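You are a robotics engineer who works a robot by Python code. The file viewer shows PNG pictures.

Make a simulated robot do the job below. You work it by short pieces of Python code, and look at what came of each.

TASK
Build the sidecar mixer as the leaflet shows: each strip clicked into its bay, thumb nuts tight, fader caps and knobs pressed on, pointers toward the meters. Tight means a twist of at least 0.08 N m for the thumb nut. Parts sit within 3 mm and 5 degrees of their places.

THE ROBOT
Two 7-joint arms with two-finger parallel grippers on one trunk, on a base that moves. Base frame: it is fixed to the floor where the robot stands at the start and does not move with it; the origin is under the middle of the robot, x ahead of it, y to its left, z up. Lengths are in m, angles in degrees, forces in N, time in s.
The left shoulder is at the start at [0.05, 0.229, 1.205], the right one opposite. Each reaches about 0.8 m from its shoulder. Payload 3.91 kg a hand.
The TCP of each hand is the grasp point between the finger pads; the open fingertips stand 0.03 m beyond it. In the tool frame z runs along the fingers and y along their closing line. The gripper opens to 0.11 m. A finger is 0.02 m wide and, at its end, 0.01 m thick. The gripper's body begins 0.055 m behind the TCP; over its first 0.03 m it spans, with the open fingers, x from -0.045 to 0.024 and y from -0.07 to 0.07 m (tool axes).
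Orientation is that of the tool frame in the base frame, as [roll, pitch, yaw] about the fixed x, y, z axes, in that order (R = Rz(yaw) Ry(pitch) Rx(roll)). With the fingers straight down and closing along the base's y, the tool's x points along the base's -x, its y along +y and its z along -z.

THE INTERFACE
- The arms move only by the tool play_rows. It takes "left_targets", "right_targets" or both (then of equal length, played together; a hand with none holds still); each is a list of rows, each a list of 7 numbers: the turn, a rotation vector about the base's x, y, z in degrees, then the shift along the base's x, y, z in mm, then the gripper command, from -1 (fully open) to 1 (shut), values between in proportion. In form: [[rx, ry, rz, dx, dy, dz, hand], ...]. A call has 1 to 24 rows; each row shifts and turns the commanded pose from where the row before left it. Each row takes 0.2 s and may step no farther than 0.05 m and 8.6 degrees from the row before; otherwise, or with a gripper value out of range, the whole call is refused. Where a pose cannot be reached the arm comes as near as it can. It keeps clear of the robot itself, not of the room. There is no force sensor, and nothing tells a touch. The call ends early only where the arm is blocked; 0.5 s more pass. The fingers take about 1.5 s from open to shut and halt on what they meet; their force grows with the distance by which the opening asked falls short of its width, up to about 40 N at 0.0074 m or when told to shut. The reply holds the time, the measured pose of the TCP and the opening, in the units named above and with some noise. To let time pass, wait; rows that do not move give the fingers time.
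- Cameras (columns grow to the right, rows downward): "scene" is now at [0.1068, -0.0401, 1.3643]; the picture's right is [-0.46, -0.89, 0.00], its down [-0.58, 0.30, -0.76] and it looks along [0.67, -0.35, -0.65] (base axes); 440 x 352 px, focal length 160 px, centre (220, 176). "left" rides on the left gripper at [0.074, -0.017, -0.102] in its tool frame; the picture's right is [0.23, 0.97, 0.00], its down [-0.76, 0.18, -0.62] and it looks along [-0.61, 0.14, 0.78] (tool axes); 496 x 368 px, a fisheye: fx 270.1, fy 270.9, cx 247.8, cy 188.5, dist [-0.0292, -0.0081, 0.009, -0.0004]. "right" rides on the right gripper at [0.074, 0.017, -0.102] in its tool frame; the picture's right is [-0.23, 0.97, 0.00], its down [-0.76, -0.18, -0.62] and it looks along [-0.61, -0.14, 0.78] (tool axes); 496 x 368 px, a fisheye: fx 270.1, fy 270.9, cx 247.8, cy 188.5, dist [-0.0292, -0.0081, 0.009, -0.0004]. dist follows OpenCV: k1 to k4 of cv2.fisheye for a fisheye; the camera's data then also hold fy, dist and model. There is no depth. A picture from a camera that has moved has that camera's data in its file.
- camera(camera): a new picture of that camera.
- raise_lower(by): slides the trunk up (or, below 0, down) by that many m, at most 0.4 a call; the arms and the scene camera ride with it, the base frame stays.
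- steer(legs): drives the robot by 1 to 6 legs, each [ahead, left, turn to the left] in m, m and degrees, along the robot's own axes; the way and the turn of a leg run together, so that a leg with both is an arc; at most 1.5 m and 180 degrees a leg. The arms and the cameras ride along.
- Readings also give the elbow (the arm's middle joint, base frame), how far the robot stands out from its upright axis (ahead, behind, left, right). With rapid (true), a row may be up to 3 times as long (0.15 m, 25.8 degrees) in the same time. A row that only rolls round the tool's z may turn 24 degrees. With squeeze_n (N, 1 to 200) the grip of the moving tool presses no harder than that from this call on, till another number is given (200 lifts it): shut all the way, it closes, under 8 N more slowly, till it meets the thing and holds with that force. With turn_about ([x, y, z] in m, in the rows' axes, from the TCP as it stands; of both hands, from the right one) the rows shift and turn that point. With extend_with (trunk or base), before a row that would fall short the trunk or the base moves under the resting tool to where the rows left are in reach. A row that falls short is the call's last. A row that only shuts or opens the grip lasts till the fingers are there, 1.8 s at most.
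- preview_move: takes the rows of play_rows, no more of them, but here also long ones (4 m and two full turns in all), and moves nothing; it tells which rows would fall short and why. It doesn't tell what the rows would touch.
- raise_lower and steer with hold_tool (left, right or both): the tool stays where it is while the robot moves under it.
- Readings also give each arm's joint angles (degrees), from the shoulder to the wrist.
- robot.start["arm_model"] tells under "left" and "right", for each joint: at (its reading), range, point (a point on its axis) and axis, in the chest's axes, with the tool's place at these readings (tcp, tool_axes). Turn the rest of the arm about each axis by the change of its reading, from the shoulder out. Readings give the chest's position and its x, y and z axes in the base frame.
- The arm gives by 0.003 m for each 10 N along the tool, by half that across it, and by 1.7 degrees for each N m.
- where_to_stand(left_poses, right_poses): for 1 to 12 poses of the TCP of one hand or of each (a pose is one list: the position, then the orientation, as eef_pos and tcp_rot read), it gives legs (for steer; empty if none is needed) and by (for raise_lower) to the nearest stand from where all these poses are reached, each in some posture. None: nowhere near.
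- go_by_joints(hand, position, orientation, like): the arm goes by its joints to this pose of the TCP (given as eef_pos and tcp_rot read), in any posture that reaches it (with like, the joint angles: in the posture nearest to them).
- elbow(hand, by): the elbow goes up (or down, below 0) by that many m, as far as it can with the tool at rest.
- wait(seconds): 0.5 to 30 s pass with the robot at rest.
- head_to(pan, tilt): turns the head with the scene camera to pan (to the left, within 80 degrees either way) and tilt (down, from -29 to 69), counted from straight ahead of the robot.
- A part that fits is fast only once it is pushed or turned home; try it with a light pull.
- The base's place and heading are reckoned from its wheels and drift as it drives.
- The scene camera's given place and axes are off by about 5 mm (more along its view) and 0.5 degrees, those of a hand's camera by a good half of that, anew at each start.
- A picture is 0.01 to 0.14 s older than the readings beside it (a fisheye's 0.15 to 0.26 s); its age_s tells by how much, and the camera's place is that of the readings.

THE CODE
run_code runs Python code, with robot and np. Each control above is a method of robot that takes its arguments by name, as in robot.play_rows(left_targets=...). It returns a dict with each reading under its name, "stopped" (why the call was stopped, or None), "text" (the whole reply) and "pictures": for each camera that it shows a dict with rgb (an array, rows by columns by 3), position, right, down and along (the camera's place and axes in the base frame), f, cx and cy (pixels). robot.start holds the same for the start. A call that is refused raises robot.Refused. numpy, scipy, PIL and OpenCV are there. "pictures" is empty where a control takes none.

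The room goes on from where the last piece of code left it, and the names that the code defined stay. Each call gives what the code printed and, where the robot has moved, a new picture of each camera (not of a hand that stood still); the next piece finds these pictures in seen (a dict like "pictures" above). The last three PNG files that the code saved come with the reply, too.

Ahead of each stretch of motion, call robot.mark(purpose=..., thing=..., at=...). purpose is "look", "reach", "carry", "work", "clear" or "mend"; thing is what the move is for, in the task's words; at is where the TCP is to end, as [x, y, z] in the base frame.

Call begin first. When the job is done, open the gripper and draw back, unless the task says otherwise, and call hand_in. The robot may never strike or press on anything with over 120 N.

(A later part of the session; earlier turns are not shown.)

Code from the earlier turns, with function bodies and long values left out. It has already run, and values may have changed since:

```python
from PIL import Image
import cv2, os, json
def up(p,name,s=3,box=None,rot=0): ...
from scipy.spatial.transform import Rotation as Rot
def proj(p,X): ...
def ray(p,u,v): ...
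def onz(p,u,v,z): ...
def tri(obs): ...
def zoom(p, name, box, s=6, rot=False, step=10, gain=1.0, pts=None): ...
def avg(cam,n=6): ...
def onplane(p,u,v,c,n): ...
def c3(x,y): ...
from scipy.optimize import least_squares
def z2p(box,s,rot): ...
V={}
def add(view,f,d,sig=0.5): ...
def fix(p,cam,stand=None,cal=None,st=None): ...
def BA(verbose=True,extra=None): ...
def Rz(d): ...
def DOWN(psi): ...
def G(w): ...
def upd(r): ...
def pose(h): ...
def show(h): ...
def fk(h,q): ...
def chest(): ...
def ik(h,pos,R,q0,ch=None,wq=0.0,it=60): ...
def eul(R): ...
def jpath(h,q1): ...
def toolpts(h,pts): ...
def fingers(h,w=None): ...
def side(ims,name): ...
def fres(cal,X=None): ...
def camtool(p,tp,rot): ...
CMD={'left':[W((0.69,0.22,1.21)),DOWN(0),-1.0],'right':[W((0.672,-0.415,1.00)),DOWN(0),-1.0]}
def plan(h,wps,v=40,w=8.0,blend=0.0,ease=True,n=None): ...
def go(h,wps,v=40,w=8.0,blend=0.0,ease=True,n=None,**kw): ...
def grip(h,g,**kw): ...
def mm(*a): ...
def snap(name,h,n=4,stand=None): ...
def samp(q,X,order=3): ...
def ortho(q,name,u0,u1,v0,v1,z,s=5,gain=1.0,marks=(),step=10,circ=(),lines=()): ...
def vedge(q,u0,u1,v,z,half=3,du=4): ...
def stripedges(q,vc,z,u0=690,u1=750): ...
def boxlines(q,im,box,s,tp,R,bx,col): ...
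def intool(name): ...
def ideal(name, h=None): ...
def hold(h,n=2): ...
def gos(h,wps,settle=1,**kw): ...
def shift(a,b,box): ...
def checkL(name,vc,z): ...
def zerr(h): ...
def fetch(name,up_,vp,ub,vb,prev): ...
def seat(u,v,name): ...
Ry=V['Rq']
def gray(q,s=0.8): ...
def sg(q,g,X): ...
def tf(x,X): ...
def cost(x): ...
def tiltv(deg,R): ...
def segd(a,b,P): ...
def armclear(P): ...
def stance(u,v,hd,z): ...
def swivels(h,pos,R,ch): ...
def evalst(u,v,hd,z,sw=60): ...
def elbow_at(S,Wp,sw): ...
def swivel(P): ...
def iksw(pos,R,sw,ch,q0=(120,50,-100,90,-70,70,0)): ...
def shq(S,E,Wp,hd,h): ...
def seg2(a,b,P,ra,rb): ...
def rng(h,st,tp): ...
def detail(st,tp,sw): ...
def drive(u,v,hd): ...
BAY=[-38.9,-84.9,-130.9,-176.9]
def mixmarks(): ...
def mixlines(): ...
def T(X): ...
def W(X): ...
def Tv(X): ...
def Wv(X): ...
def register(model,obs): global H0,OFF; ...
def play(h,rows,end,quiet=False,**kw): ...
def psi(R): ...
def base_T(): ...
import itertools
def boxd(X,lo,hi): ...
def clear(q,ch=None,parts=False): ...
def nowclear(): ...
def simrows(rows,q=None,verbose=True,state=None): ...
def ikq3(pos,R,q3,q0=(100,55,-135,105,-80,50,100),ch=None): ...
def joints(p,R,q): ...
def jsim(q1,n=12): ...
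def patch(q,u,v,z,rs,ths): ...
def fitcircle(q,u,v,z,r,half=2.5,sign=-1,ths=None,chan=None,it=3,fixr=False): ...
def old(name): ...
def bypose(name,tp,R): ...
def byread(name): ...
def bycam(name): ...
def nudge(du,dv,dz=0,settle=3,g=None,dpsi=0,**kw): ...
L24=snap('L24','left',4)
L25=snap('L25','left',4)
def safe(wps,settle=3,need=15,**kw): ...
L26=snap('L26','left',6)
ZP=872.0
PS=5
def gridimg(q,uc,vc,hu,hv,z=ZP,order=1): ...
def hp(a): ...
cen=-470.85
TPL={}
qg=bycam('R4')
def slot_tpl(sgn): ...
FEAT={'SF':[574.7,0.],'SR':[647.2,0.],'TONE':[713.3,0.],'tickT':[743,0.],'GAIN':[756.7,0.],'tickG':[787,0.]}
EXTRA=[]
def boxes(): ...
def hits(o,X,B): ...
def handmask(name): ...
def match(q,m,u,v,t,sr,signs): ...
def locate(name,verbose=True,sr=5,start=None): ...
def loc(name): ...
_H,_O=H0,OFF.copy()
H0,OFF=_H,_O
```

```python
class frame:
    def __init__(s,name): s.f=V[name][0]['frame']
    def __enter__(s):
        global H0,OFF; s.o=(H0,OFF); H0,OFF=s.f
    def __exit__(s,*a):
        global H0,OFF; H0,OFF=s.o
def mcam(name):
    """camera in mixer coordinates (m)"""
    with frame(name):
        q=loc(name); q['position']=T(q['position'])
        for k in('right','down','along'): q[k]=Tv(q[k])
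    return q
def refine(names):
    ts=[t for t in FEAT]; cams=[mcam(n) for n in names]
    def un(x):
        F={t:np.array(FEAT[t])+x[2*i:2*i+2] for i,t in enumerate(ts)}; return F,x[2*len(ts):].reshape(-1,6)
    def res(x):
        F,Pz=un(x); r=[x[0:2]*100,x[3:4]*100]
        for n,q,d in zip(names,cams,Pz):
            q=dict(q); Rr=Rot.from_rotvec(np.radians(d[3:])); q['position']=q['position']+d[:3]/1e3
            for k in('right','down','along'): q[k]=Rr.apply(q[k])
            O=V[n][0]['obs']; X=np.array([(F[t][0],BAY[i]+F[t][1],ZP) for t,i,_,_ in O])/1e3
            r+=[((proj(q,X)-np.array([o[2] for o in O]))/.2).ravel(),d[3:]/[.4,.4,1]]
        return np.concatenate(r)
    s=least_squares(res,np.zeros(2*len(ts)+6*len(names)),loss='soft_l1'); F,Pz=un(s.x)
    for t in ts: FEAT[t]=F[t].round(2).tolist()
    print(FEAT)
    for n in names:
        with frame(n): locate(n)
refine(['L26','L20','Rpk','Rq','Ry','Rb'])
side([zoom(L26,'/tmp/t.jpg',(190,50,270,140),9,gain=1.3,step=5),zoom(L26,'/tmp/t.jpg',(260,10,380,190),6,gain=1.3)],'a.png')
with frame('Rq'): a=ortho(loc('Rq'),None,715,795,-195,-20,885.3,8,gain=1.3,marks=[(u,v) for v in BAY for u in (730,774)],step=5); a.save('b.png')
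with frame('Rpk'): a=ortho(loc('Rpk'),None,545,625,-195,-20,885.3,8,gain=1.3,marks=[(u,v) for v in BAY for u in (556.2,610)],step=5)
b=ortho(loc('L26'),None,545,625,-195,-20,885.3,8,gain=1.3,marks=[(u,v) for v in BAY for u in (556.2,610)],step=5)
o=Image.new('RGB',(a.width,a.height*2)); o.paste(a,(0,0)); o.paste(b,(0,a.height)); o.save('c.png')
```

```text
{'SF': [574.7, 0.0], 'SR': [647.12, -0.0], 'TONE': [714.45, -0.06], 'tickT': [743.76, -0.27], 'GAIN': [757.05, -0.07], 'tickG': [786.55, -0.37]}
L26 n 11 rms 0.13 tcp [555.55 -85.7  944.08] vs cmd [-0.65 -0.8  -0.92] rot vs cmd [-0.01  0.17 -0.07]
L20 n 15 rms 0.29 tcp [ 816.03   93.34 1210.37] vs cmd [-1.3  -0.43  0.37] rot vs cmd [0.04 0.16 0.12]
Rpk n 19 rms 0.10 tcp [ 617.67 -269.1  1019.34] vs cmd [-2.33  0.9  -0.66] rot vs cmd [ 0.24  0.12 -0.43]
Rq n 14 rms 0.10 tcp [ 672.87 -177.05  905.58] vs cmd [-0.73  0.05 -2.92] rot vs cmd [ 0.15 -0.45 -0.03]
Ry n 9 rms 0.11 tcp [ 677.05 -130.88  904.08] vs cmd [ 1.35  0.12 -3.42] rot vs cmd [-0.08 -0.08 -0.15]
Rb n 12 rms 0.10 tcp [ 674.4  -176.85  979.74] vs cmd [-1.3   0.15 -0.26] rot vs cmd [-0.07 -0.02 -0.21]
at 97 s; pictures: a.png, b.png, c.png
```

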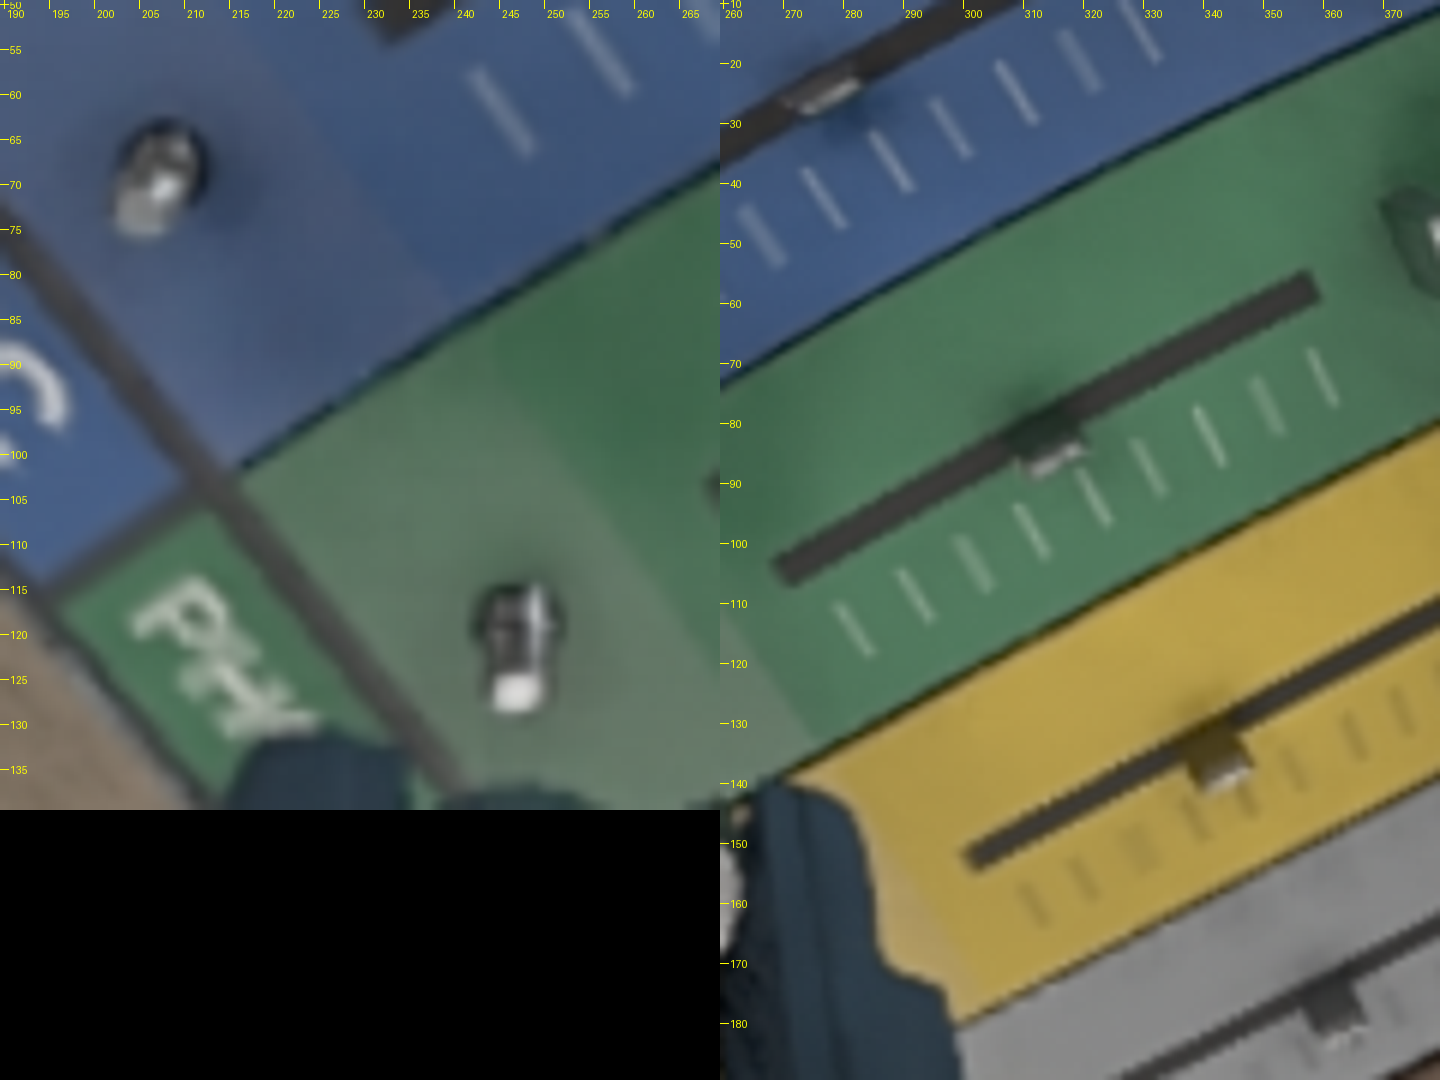

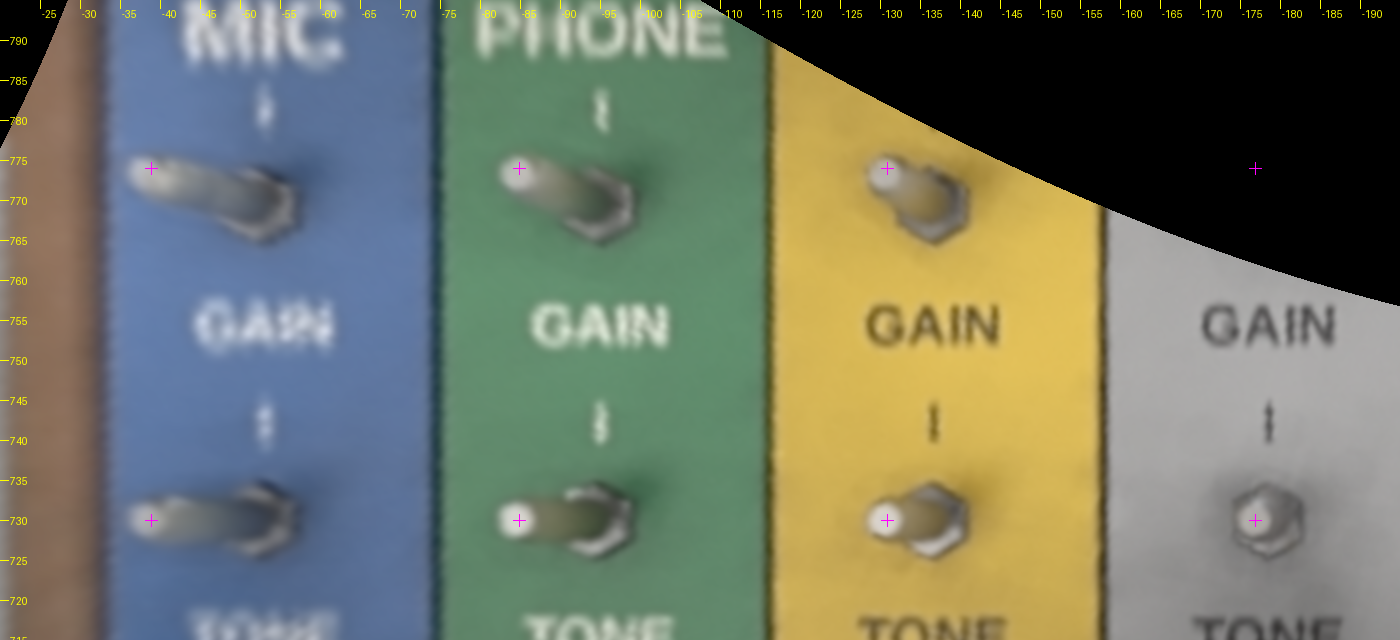

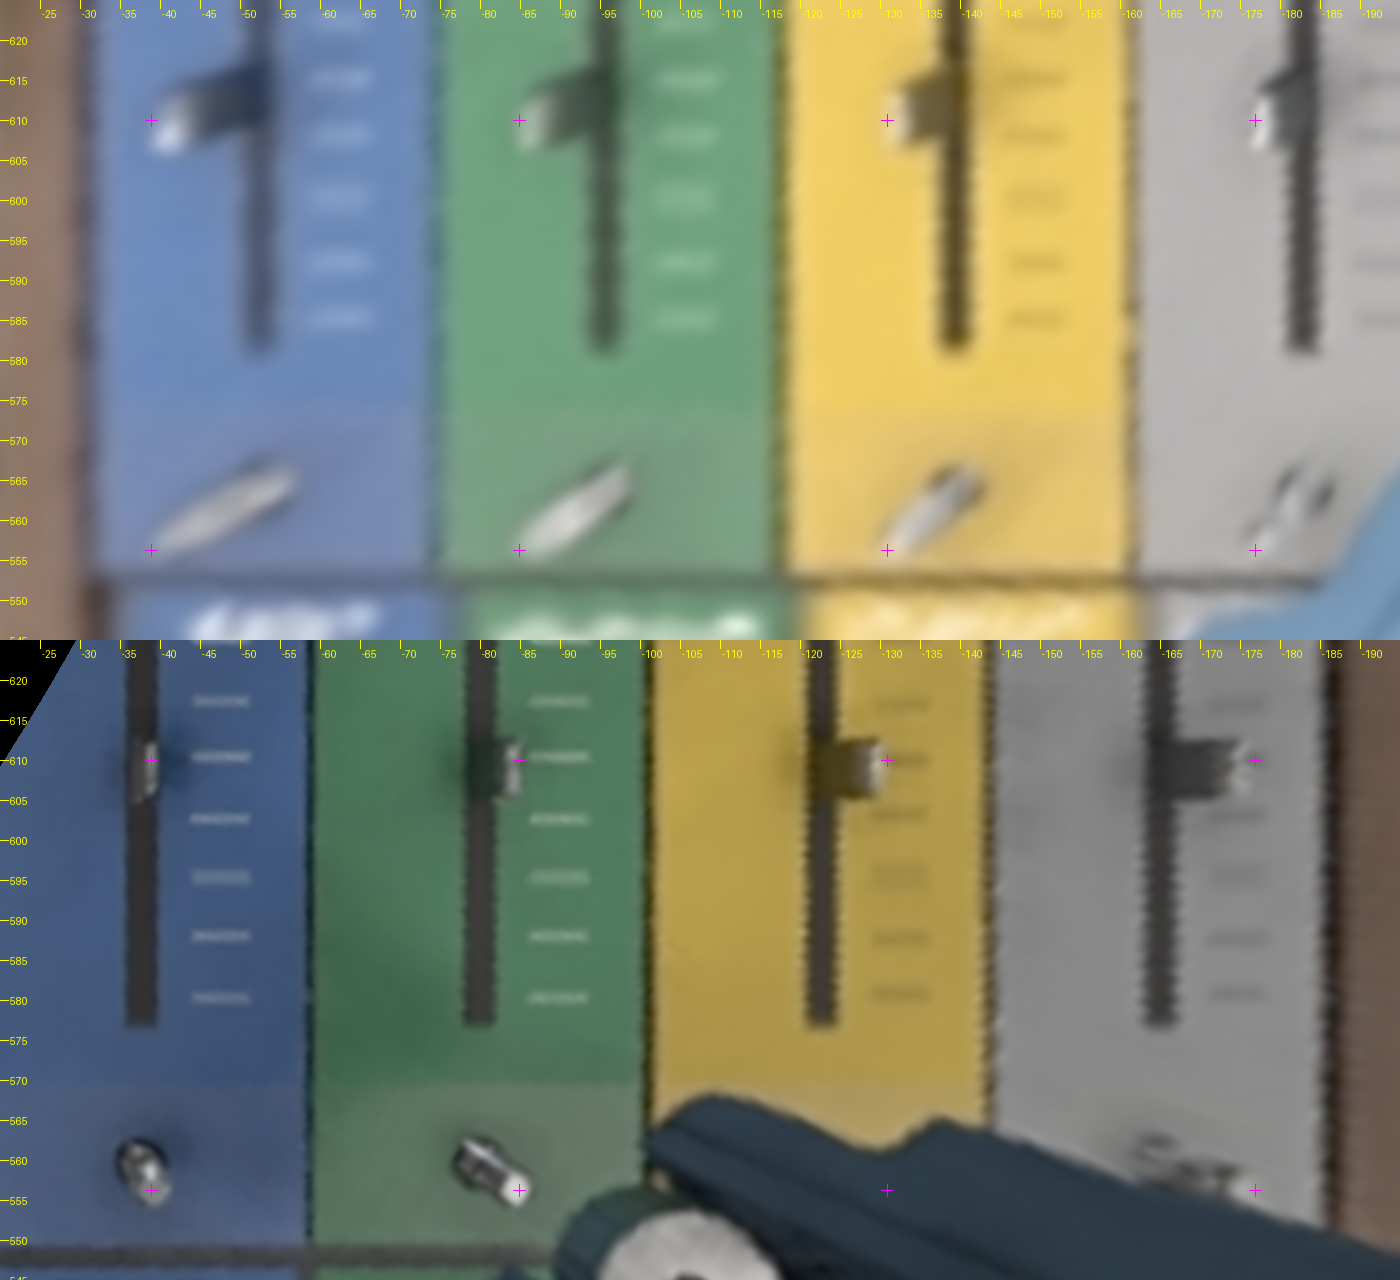

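```python
def toolcam(name):
    """camera such that W(mm(x,-y,-z)) is the tool point (x,y,z)"""
    return bypose(name,W([0,0,0]),DOWN(0))
def nut_inhand(name,zt=20.0):
    q=toolcam(name)
    c=fitcircle(q,0.5,0,-zt,8.7,ths=np.r_[-50:51:5,130:231:5].astype(float)); h=fitcircle(q,c[0],c[1],-zt,2.7,half=1.5,sign=1)
    return np.array([c[0],-c[1]]),c[2],np.array([h[0],-h[1]]),h[2]
print(nut_inhand('L25'),nut_inhand('L26'),sep='\n')
STUD=556.2
def offs(name,inh,target):
    tp,R=V[name][0]['loc']; X=T(tp+R.apply(np.array(inh)/1e3))*1e3; return np.array([target[0]-X[0],target[1]-X[1],X[2]])
n_=nut_inhand('L26'); inh=[*n_[2],34]
d=offs('L26',inh,(STUD,BAY[1])); print('offset',d.round(2))
nudge(d[0],d[1],-22)
snap('L27','left',5); locate('L27'); d=offs('L27',inh,(STUD,BAY[1])); print('offset',d.round(2),nut_inhand('L27'))
zoom(V['L27'][0],'a.png',(170,40,330,200),7,gain=1.3,pts=None)
```

```text
(array([0.12234343, 0.48613688]), np.float64(8.734525636600916), array([0.06945991, 0.42580795]), np.float64(2.744570247409412))
(array([0.15039285, 0.50585618]), np.float64(8.726420330801083), array([0.13673438, 0.49052531]), np.float64(2.7123589115529896))
offset [  0.31   1.07 910.08]
left cmd [556.5 -83.8 923. ] psi 43.0 err [ 0.1  0.6 -0.5] rot [ 0.1 -0.1  0. ] open 0.016 t 98.6 q [92, 4, -109, 91, -89, 71, 166] sw 15 cl 20
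L27 n 7 rms 0.18 tcp [555.73 -83.96 921.05] vs cmd [-0.79 -0.14 -1.95] rot vs cmd [ 0.05  0.15 -0.04]
offset [  0.13  -0.7  887.05] (array([0.12127206, 0.46288777]), np.float64(8.753613907058632), array([0.12896712, 0.49321995]), np.float64(2.685622645538048))
at 99 s; pictures: scene, left, a.png
```

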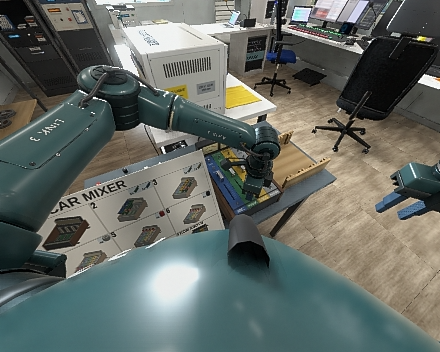

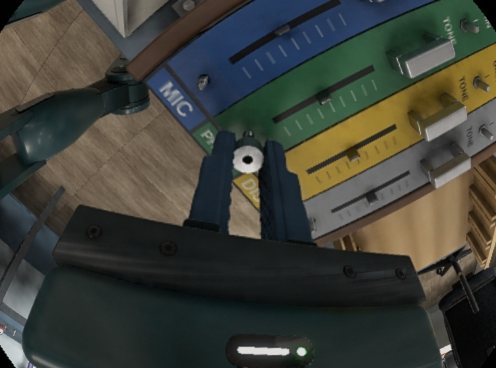

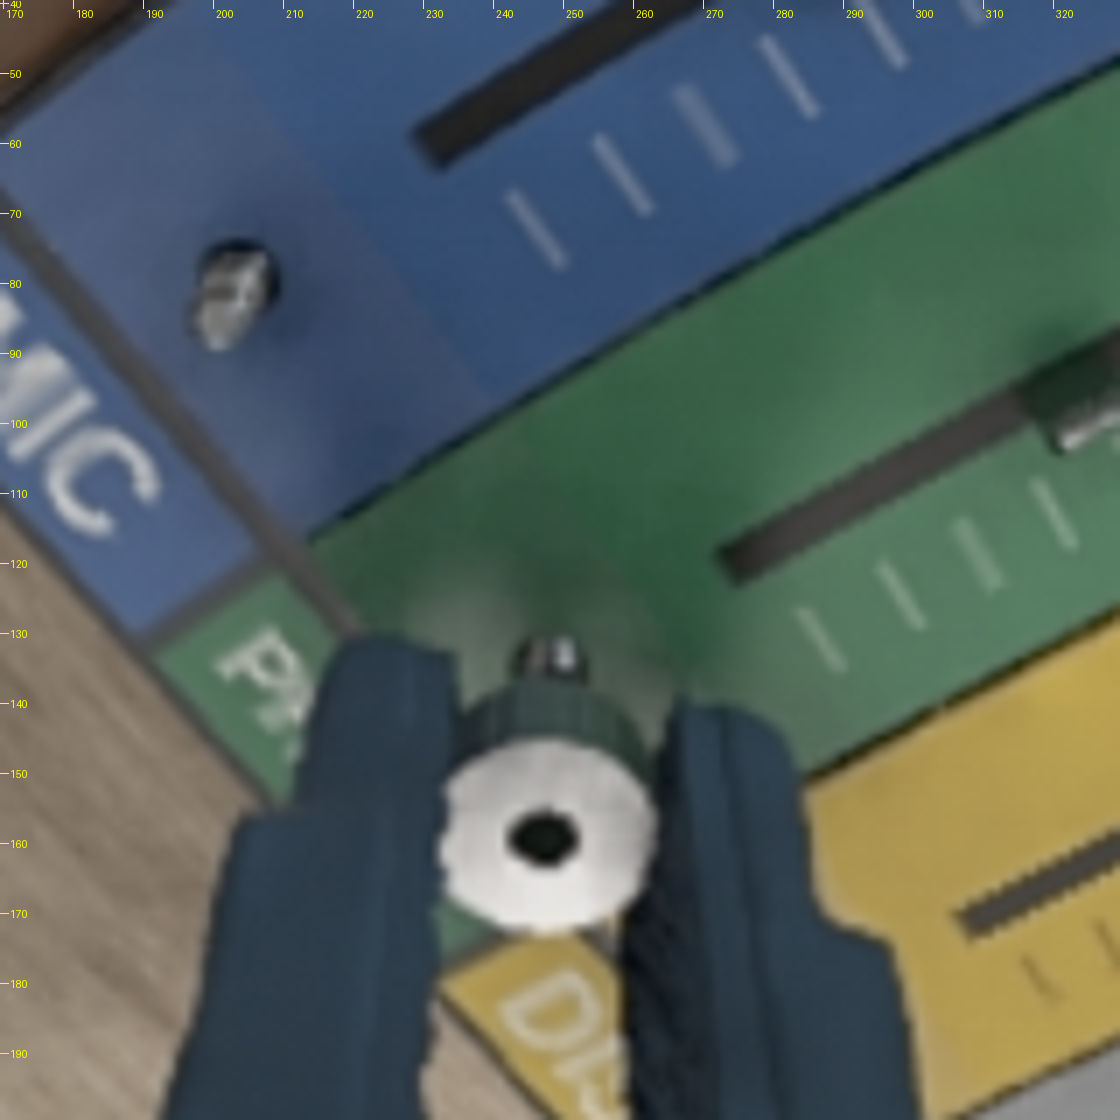

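```python
q=toolcam('L27'); X=T(onz(q,247.5,145.1,-0.020)); print('front top',X*1e3); 
print('bottom z',T(onplane(q,247.9,137.4,W(X),Wv([1.,0,0])))*1e3)
def look(name='Lx',inh_=None,target=None,n=4):
    snap(name,'left',n); locate(name,sr=5)
    if inh_ is not None:
        d=offs(name,inh_,target); print('   offset to target',d.round(2)); return d
nudge(0.1,-0.6,-7.5)
d=look('L28',inh,(STUD,BAY[1])); print(nut_inhand('L28'))
zoom(V['L28'][0],'a.png',(190,90,310,200),8,gain=1.3)
```

```text
front top [  8.82227108   1.38686121 -20.        ]
bottom z [  8.82227108   1.19518909 -28.88495559]
left cmd [556.6 -84.4 915.5] psi 43.0 err [-0.1  0.   0.9] rot [-0.  -0.1  0. ] open 0.016 t 99.8 q [91, 4, -109, 91, -89, 71, 166] sw 15 cl 18
L28 n 7 rms 0.14 tcp [554.98 -84.99 914.24] vs cmd [-1.64 -0.56 -1.26] rot vs cmd [-0.08  0.1  -0.02]
   offset to target [  0.85   0.4  880.24]
(array([0.11646374, 0.46717694]), np.float64(8.740213896668994), array([0.13669441, 0.49639832]), np.float64(2.6905337135663014))
at 100 s; pictures: scene, left, a.png
```

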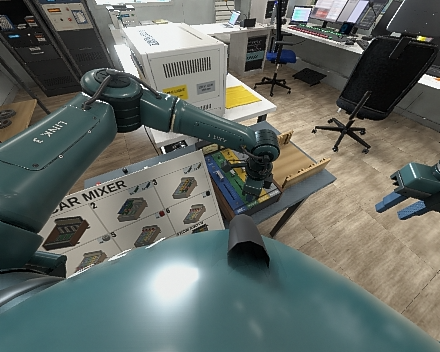

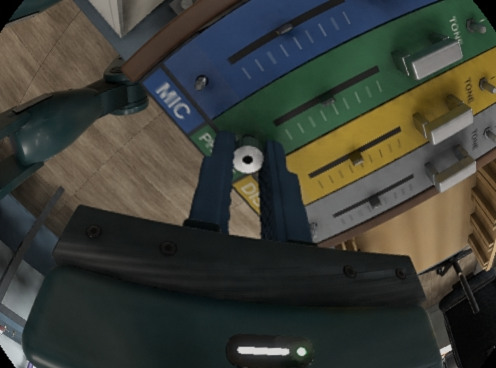

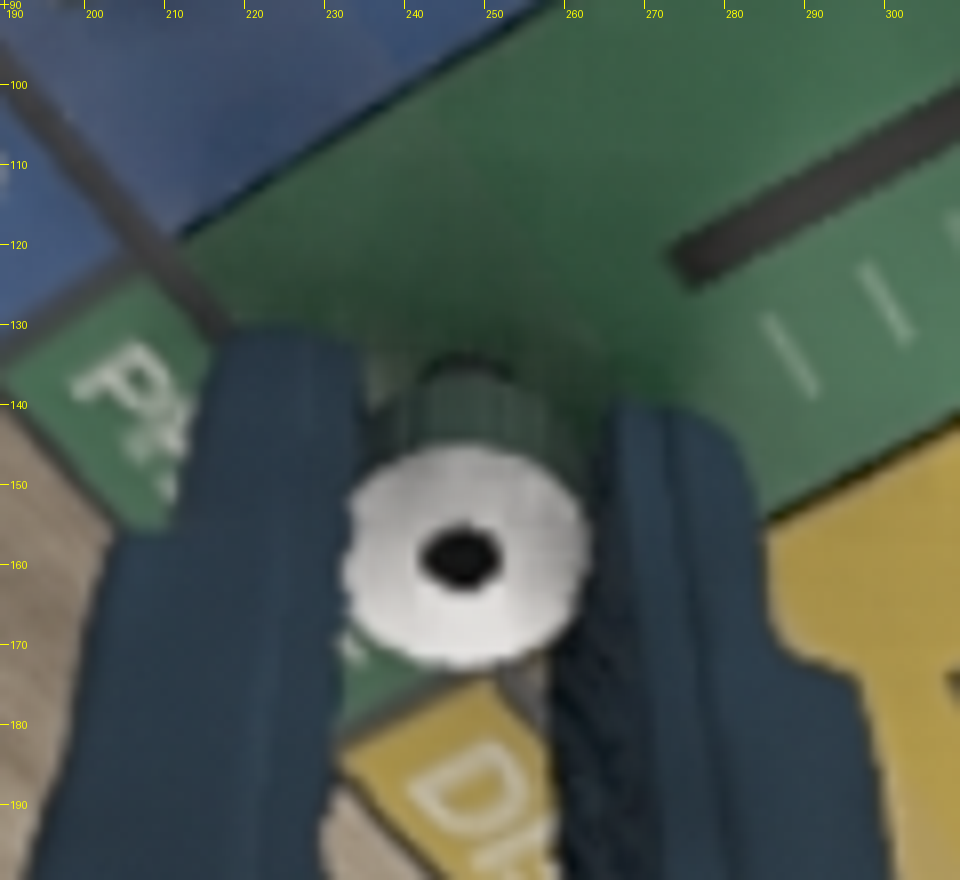

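```python
nudge(0.5,0.3,-5.5)
d=look('L29',inh,(STUD,BAY[1])); print(nut_inhand('L29'))
zoom(V['L29'][0],'a.png',(190,90,310,200),8,gain=1.3)
```

```text
left cmd [557.1 -84.1 910. ] psi 43.0 err [-0.7 -1.  -0.3] rot [-0.1  0.   0. ] open 0.016 t 100.9 q [90, 4, -110, 91, -90, 70, 166] sw 15 cl 15
L29 n 6 rms 0.13 tcp [555.18 -84.81 908.87] vs cmd [-1.94 -0.68 -1.13] rot vs cmd [-0.25  0.11 -0.04]
   offset to target [  0.66   0.32 874.87]
(array([0.13444258, 0.47087422]), np.float64(8.7621932662298), array([0.15159451, 0.50713126]), np.float64(2.6984020105496467))
at 101 s; pictures: scene, left, a.png
```

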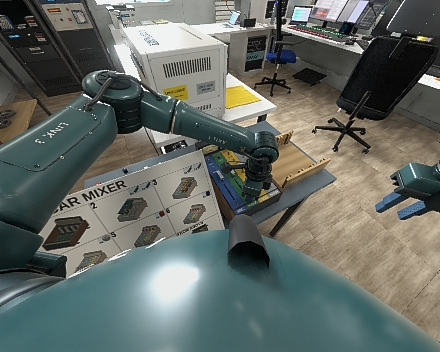

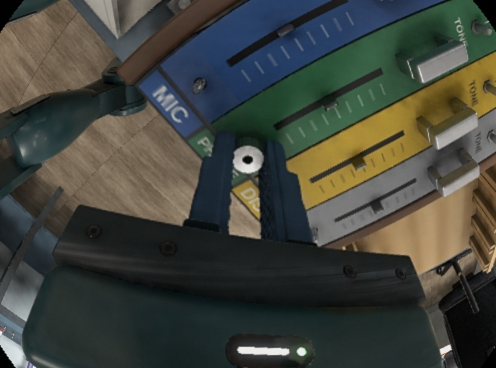

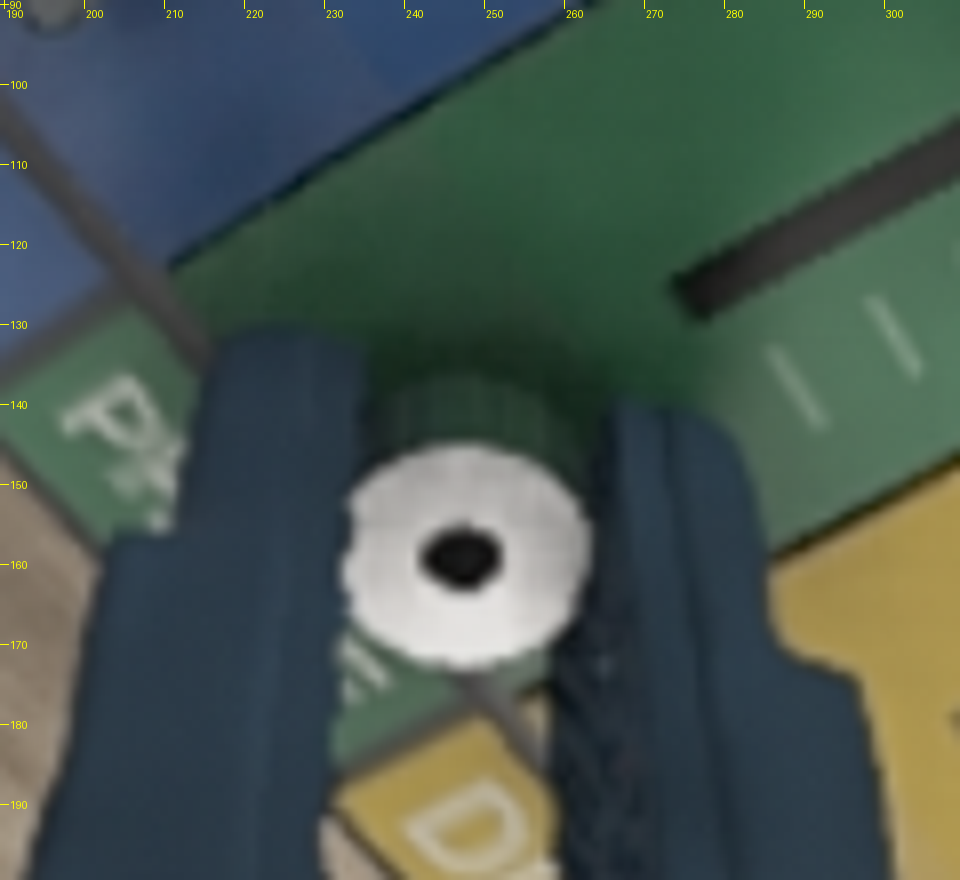

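```python
nudge(0,0,-4)
d=look('L30',inh,(STUD,BAY[1])); print(nut_inhand('L30'))
zoom(V['L30'][0],'a.png',(190,90,310,200),8,gain=1.3)
zoom(avg('scene',4),'b.png',(190,130,300,230),10,gain=1.4)
```

```text
left cmd [557.1 -84.1 906. ] psi 43.0 err [ 0.1 -0.8  2.8] rot [-0.2  0.1 -0.1] open 0.016 t 101.8 q [90, 3, -110, 90, -90, 70, 166] sw 14 cl 15
L30 n 6 rms 0.16 tcp [555.17 -85.33 906.73] vs cmd [-1.95 -1.21  0.73] rot vs cmd [-0.3   0.17 -0.09]
   offset to target [  0.7    0.87 872.73]
(array([-0.04983125,  0.50301412]), np.float64(8.776724063207721), array([-0.0116662 ,  0.43060502]), np.float64(2.6815817250890066))
at 102 s; pictures: scene, a.png, b.png
```

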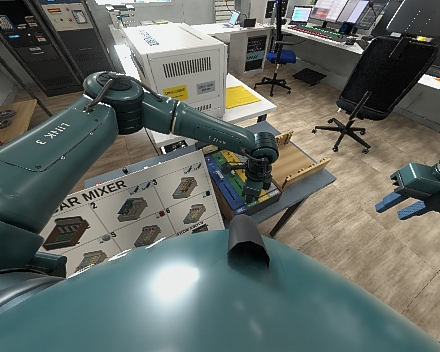

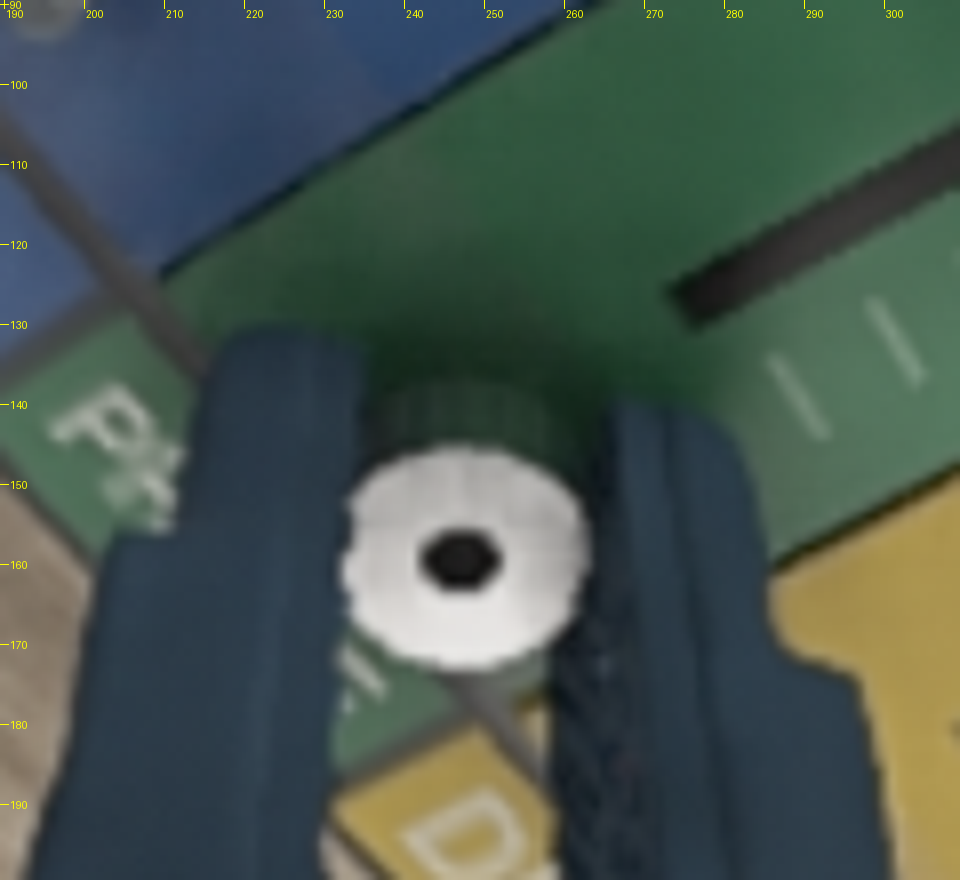

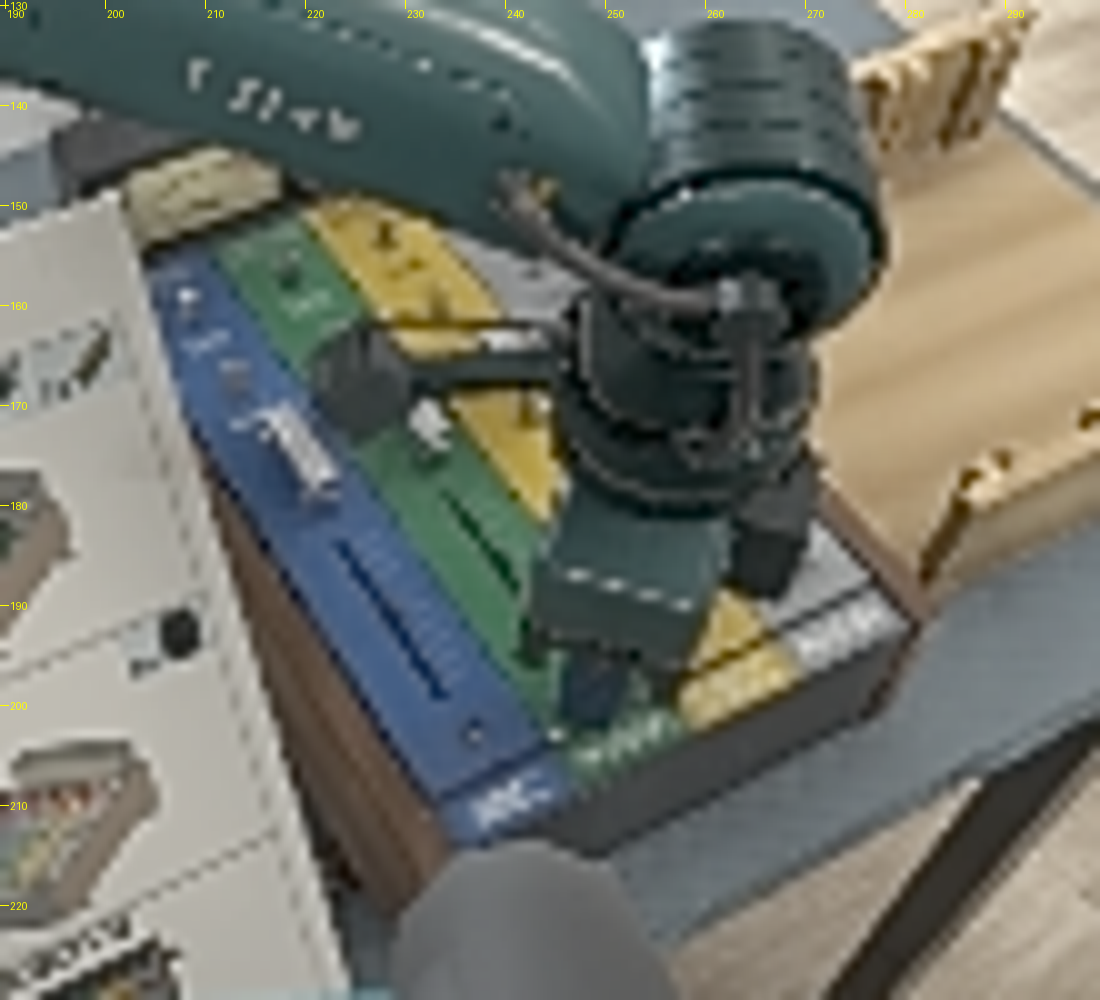

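```python
def spin(deg,settle=3,step=22,g=None,**kw):
    n=int(np.ceil(abs(deg)/step)); g=CMD['left'][2] if g is None else g
    rows=[[0,0,deg/n,0,0,0,g]]*n+[[0,0,0,0,0,0,g]]*settle
    o=simrows(rows,verbose=False)
    if min(x[0] for x in o)<8 or max(x[3] for x in o)>1e-3: print([(round(x[0]),x[1],round(x[3],4)) for x in o]); raise RuntimeError('not safe')
    return play('left',rows,[CMD['left'][0],Rz(deg)*CMD['left'][1],g],**kw)
robot.mark(purpose='work',thing='tighten thumb nut',at=W(mm(556.2,-84.9,905)).tolist())
nudge(0.8,0.5,-1,settle=0,squeeze_n=16)
spin(-133)
look('L31'); print(nut_inhand('L31'))
side([zoom(V[n][0],'/tmp/t.jpg',(222,128,272,182),14,gain=1.3) for n in ('L30','L31')],'a.png')
```

```text
left cmd [557.9 -83.6 905. ] psi 43.0 err [-0.6 -1.2  3.8] rot [-0.3  0.2  0. ] open 0.0161 t 102.3 q [90, 4, -110, 90, -90, 70, 166] sw 14 cl 14
left cmd [557.9 -83.6 905. ] psi -90.0 err [-0.1  1.5  3.2] rot [-0.   0.1  0.1] open 0.0161 t 104.4 q [90, 4, -110, 90, -90, 70, 32] sw 15 cl 48
L31 n 4 rms 0.11 tcp [556.15 -84.11 905.95] vs cmd [-1.77 -0.48  0.95] rot vs cmd [ 0.03  0.11 -0.05]
(array([-0.30139907,  0.57234893]), np.float64(8.706633044114522), array([-0.15101186,  0.50054707]), np.float64(2.740280233999713))
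at 104 s; pictures: scene, left, a.png
```

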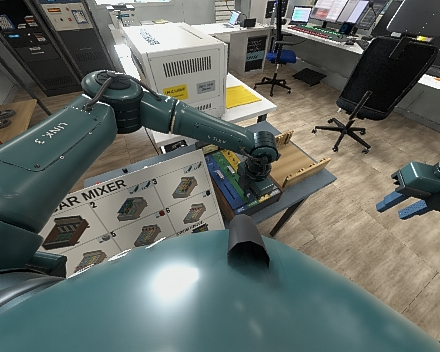

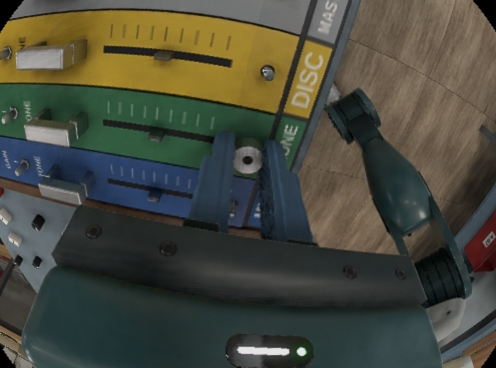

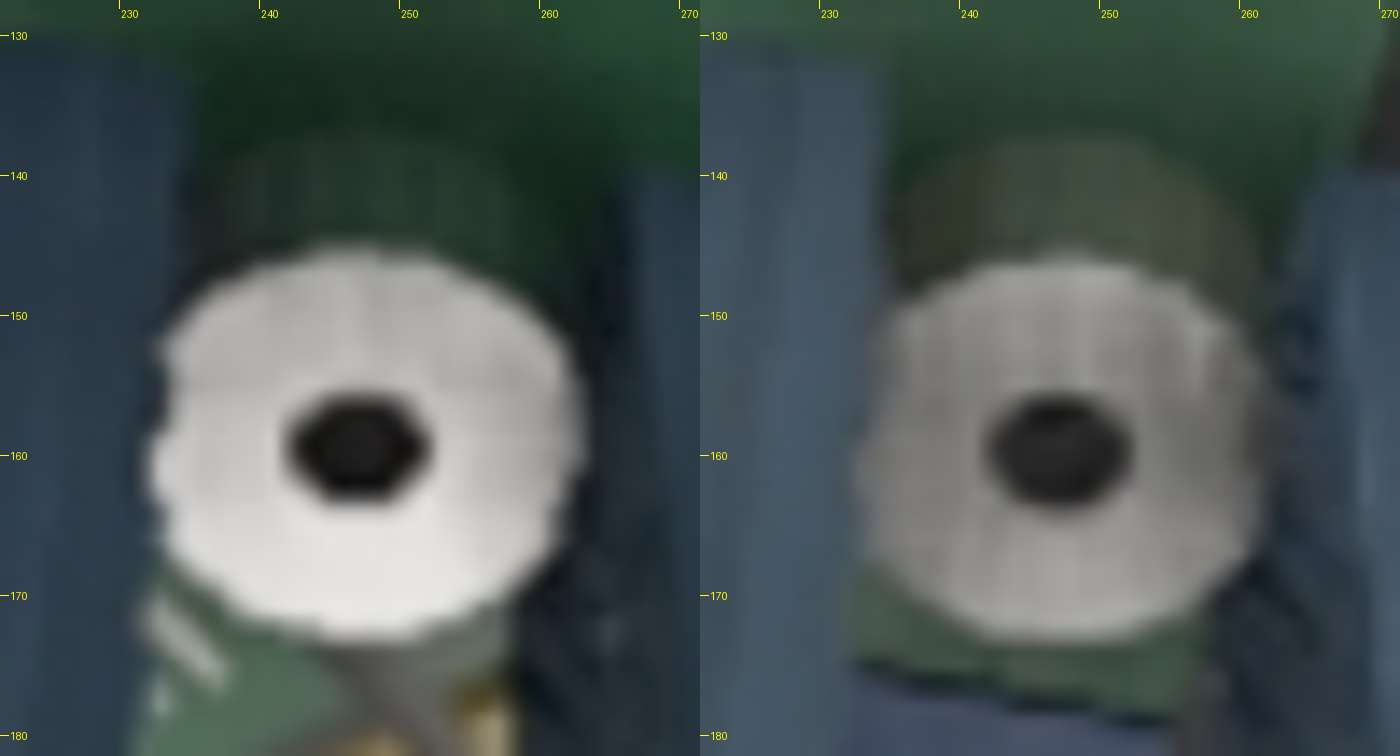

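```python
spin(-90); look('L32'); print(nut_inhand('L32'))
spin(-105); look('L33'); print(nut_inhand('L33'))
side([zoom(V[n][0],'/tmp/t.jpg',(222,128,272,182),14,gain=1.3) for n in ('L32','L33')],'a.png')
```

```text
left cmd [557.9 -83.6 905. ] psi -180.0 err [ 0.7 -0.5  3.1] rot [-0.3 -0.1  0.2] open 0.0161 t 106.1 q [91, 4, -110, 91, -89, 70, -57] sw 16 cl 47
L32 n 2 rms 0.02 tcp [556.98 -85.05 905.27] vs cmd [-0.93 -1.42  0.27] rot vs cmd [-0.29 -0.1   0.06]
(array([-0.39282166,  0.47115863]), np.float64(8.71898245990534), array([-0.32904258,  0.47184321]), np.float64(2.7980267823891665))
left cmd [557.9 -83.6 905. ] psi 75.0 err [-0.4 -1.5  3. ] rot [-0.3 -0.   0. ] open 0.0161 t 107.8 q [90, 4, -109, 90, -90, 71, -163] sw 14 cl 26
L33 n 5 rms 0.10 tcp [555.37 -85.5  905.57] vs cmd [-2.54 -1.87  0.57] rot vs cmd [-0.39 -0.03 -0.01]
(array([-0.52851197,  0.5064874 ]), np.float64(8.742599915421836), array([-0.41621435,  0.41956667]), np.float64(2.7736681614693053))
at 108 s; pictures: scene, left, a.png
```

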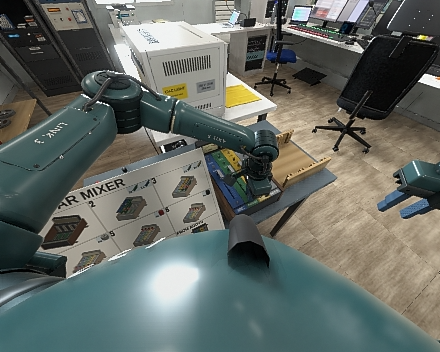

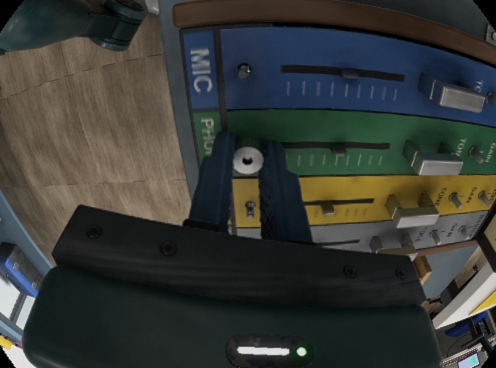

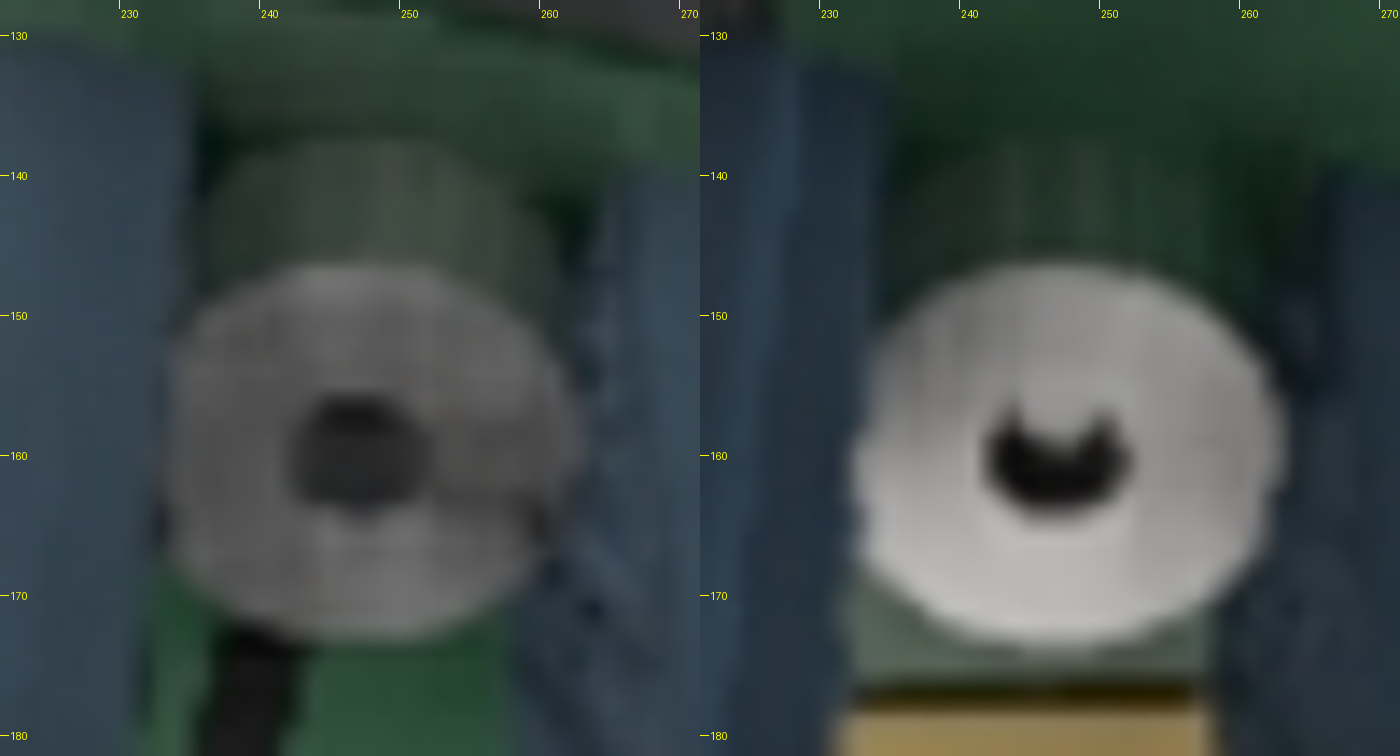

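```python
nudge(0,0,4.5)
look('L34'); print(nut_inhand('L34'))
side([zoom(V[n][0],'/tmp/t.jpg',(222,128,272,182),14,gain=1.3) for n in ('L33','L34')],'a.png')
side([zoom(V['L22'][0],'/tmp/t.jpg',(85,0,140,50),14,gain=1.5),zoom(V['L21'][0],'/tmp/t.jpg',(235,170,280,215),14,gain=1.5)],'b.png')
```

```text
left cmd [557.9 -83.6 909.5] psi 75.0 err [-0.4 -1.5 -1.5] rot [-0.3 -0.  -0.1] open 0.0161 t 108.7 q [90, 4, -109, 91, -90, 71, -162] sw 14 cl 27
L34 n 5 rms 0.12 tcp [555.42 -85.45 905.51] vs cmd [-2.5  -1.83 -3.99] rot vs cmd [-0.39 -0.04 -0.13]
(array([-0.55321903,  0.45075473]), np.float64(8.772515495766038), array([-0.5052522 ,  0.45296159]), np.float64(2.793727225895991))
at 109 s; pictures: scene, a.png, b.png
```

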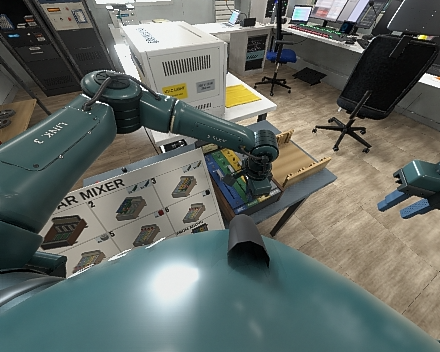

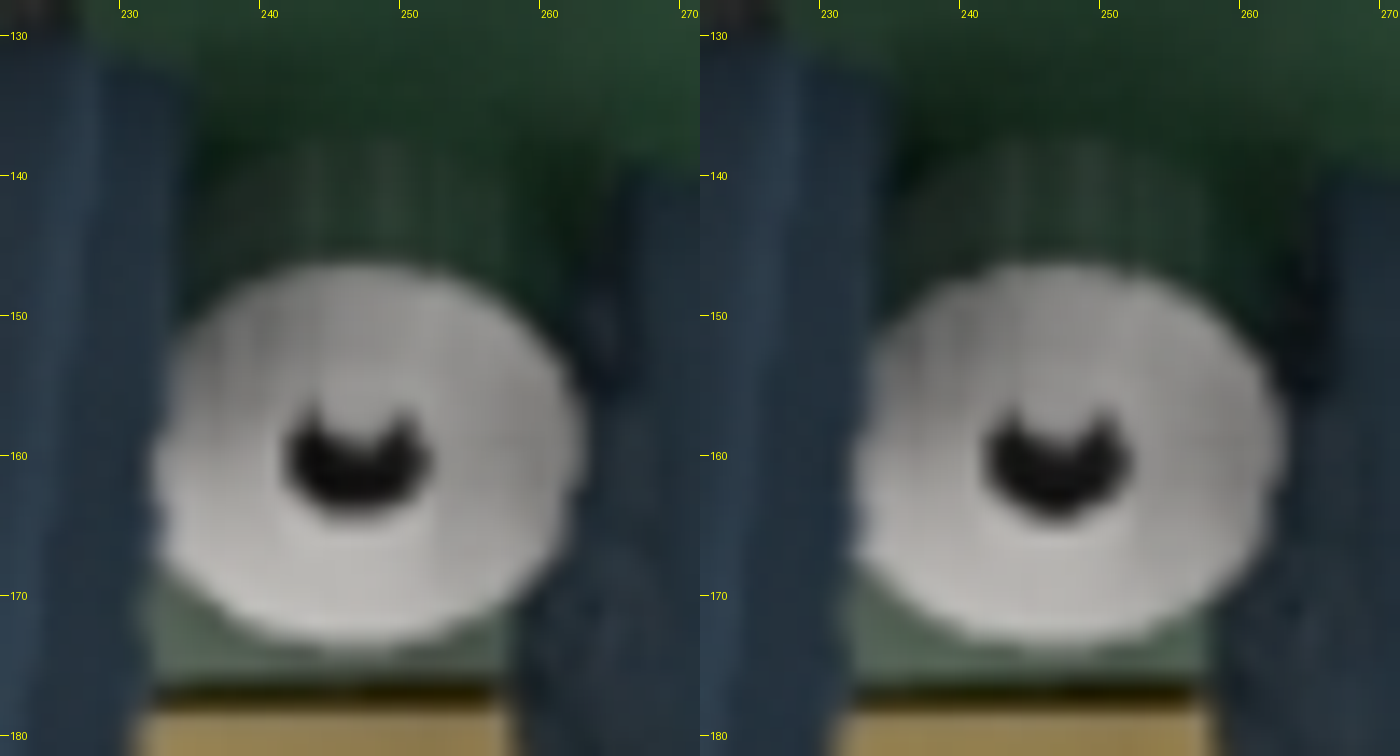

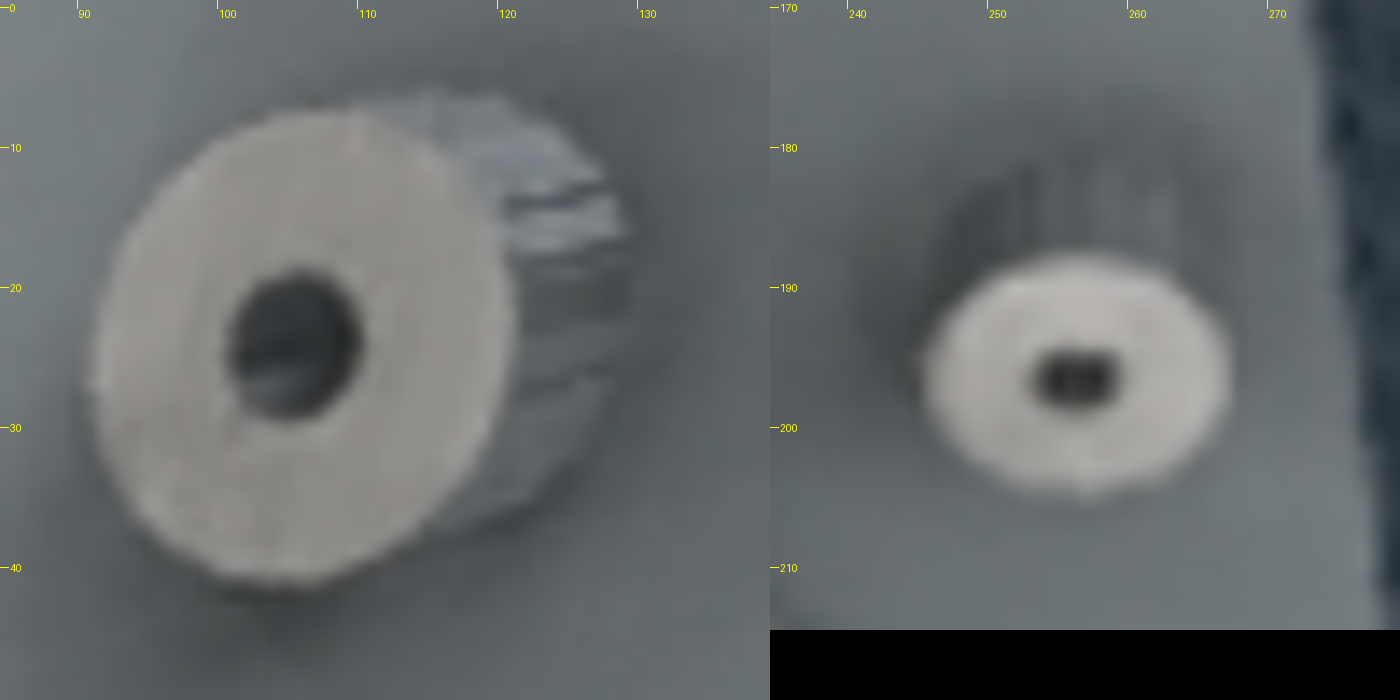

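```python
def yawerr(name):
    p=V[name][0]; return Tv(np.degrees((p['loc'][1]*p['cmd'][1].inv()).as_rotvec()))[2]
go('left',[(T(CMD['left'][0])+mm(-0.3,0,-2.5),None,G(0.027))],n=2,ease=False)
spin(328,settle=1,step=23.5)
look('L35'); print(nut_inhand('L35'))
grip('left',1.0,squeeze_n=25)
spin(-100); look('L36'); print(nut_inhand('L36'))
side([zoom(V[n][0],'/tmp/t.jpg',(222,128,272,182),14,gain=1.3) for n in ('L35','L36')],'a.png')
```

```text
left cmd [557.6 -83.6 907. ] psi 75.0 err [ 0.4 -0.4 -0.3] rot [ 0.1 -0.2 -0.1] open 0.0274 t 109.7 q [90, 4, -109, 91, -90, 71, -162] sw 14 cl 27
left cmd [557.6 -83.6 907. ] psi 43.0 err [ 1.3 -0.4 -0.1] rot [-0.2  0.1  0. ] open 0.0274 t 113.0 q [93, 3, -112, 91, -87, 68, 166] sw 18 cl 13
L35 n 6 rms 0.10 tcp [556.37 -83.35 903.73] vs cmd [-1.24  0.28 -3.27] rot vs cmd [-0.26  0.1  -2.03]
(array([ 1.05108654, -0.2103822 ]), np.float64(9.394661109492285), array([ 2.21463389, -0.36589344]), np.float64(1.8076829262642578))
left cmd [557.6 -83.6 907. ] psi 43.0 err [ 1.4 -0.4 -0.1] rot [-0.2  0.1  0.1] open 0.0161 t 113.8 q [93, 3, -112, 91, -87, 68, 166] sw 18 cl 13
left cmd [557.6 -83.6 907. ] psi -57.0 err [ 1.3 -0.8 -0.3] rot [-0.1  0.  -0.1] open 0.0161 t 115.5 q [92, 3, -111, 91, -89, 69, 66] sw 16 cl 49
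L36 n 5 rms 0.20 tcp [556.66 -85.47 904.26] vs cmd [-0.95 -1.84 -2.74] rot vs cmd [-0.06  0.07 -0.31]
(array([-2.51653321,  0.34160105]), np.float64(8.715469811505528), array([-2.54674395,  0.51128625]), np.float64(2.7472136913678917))
at 116 s; pictures: scene, left, a.png
```

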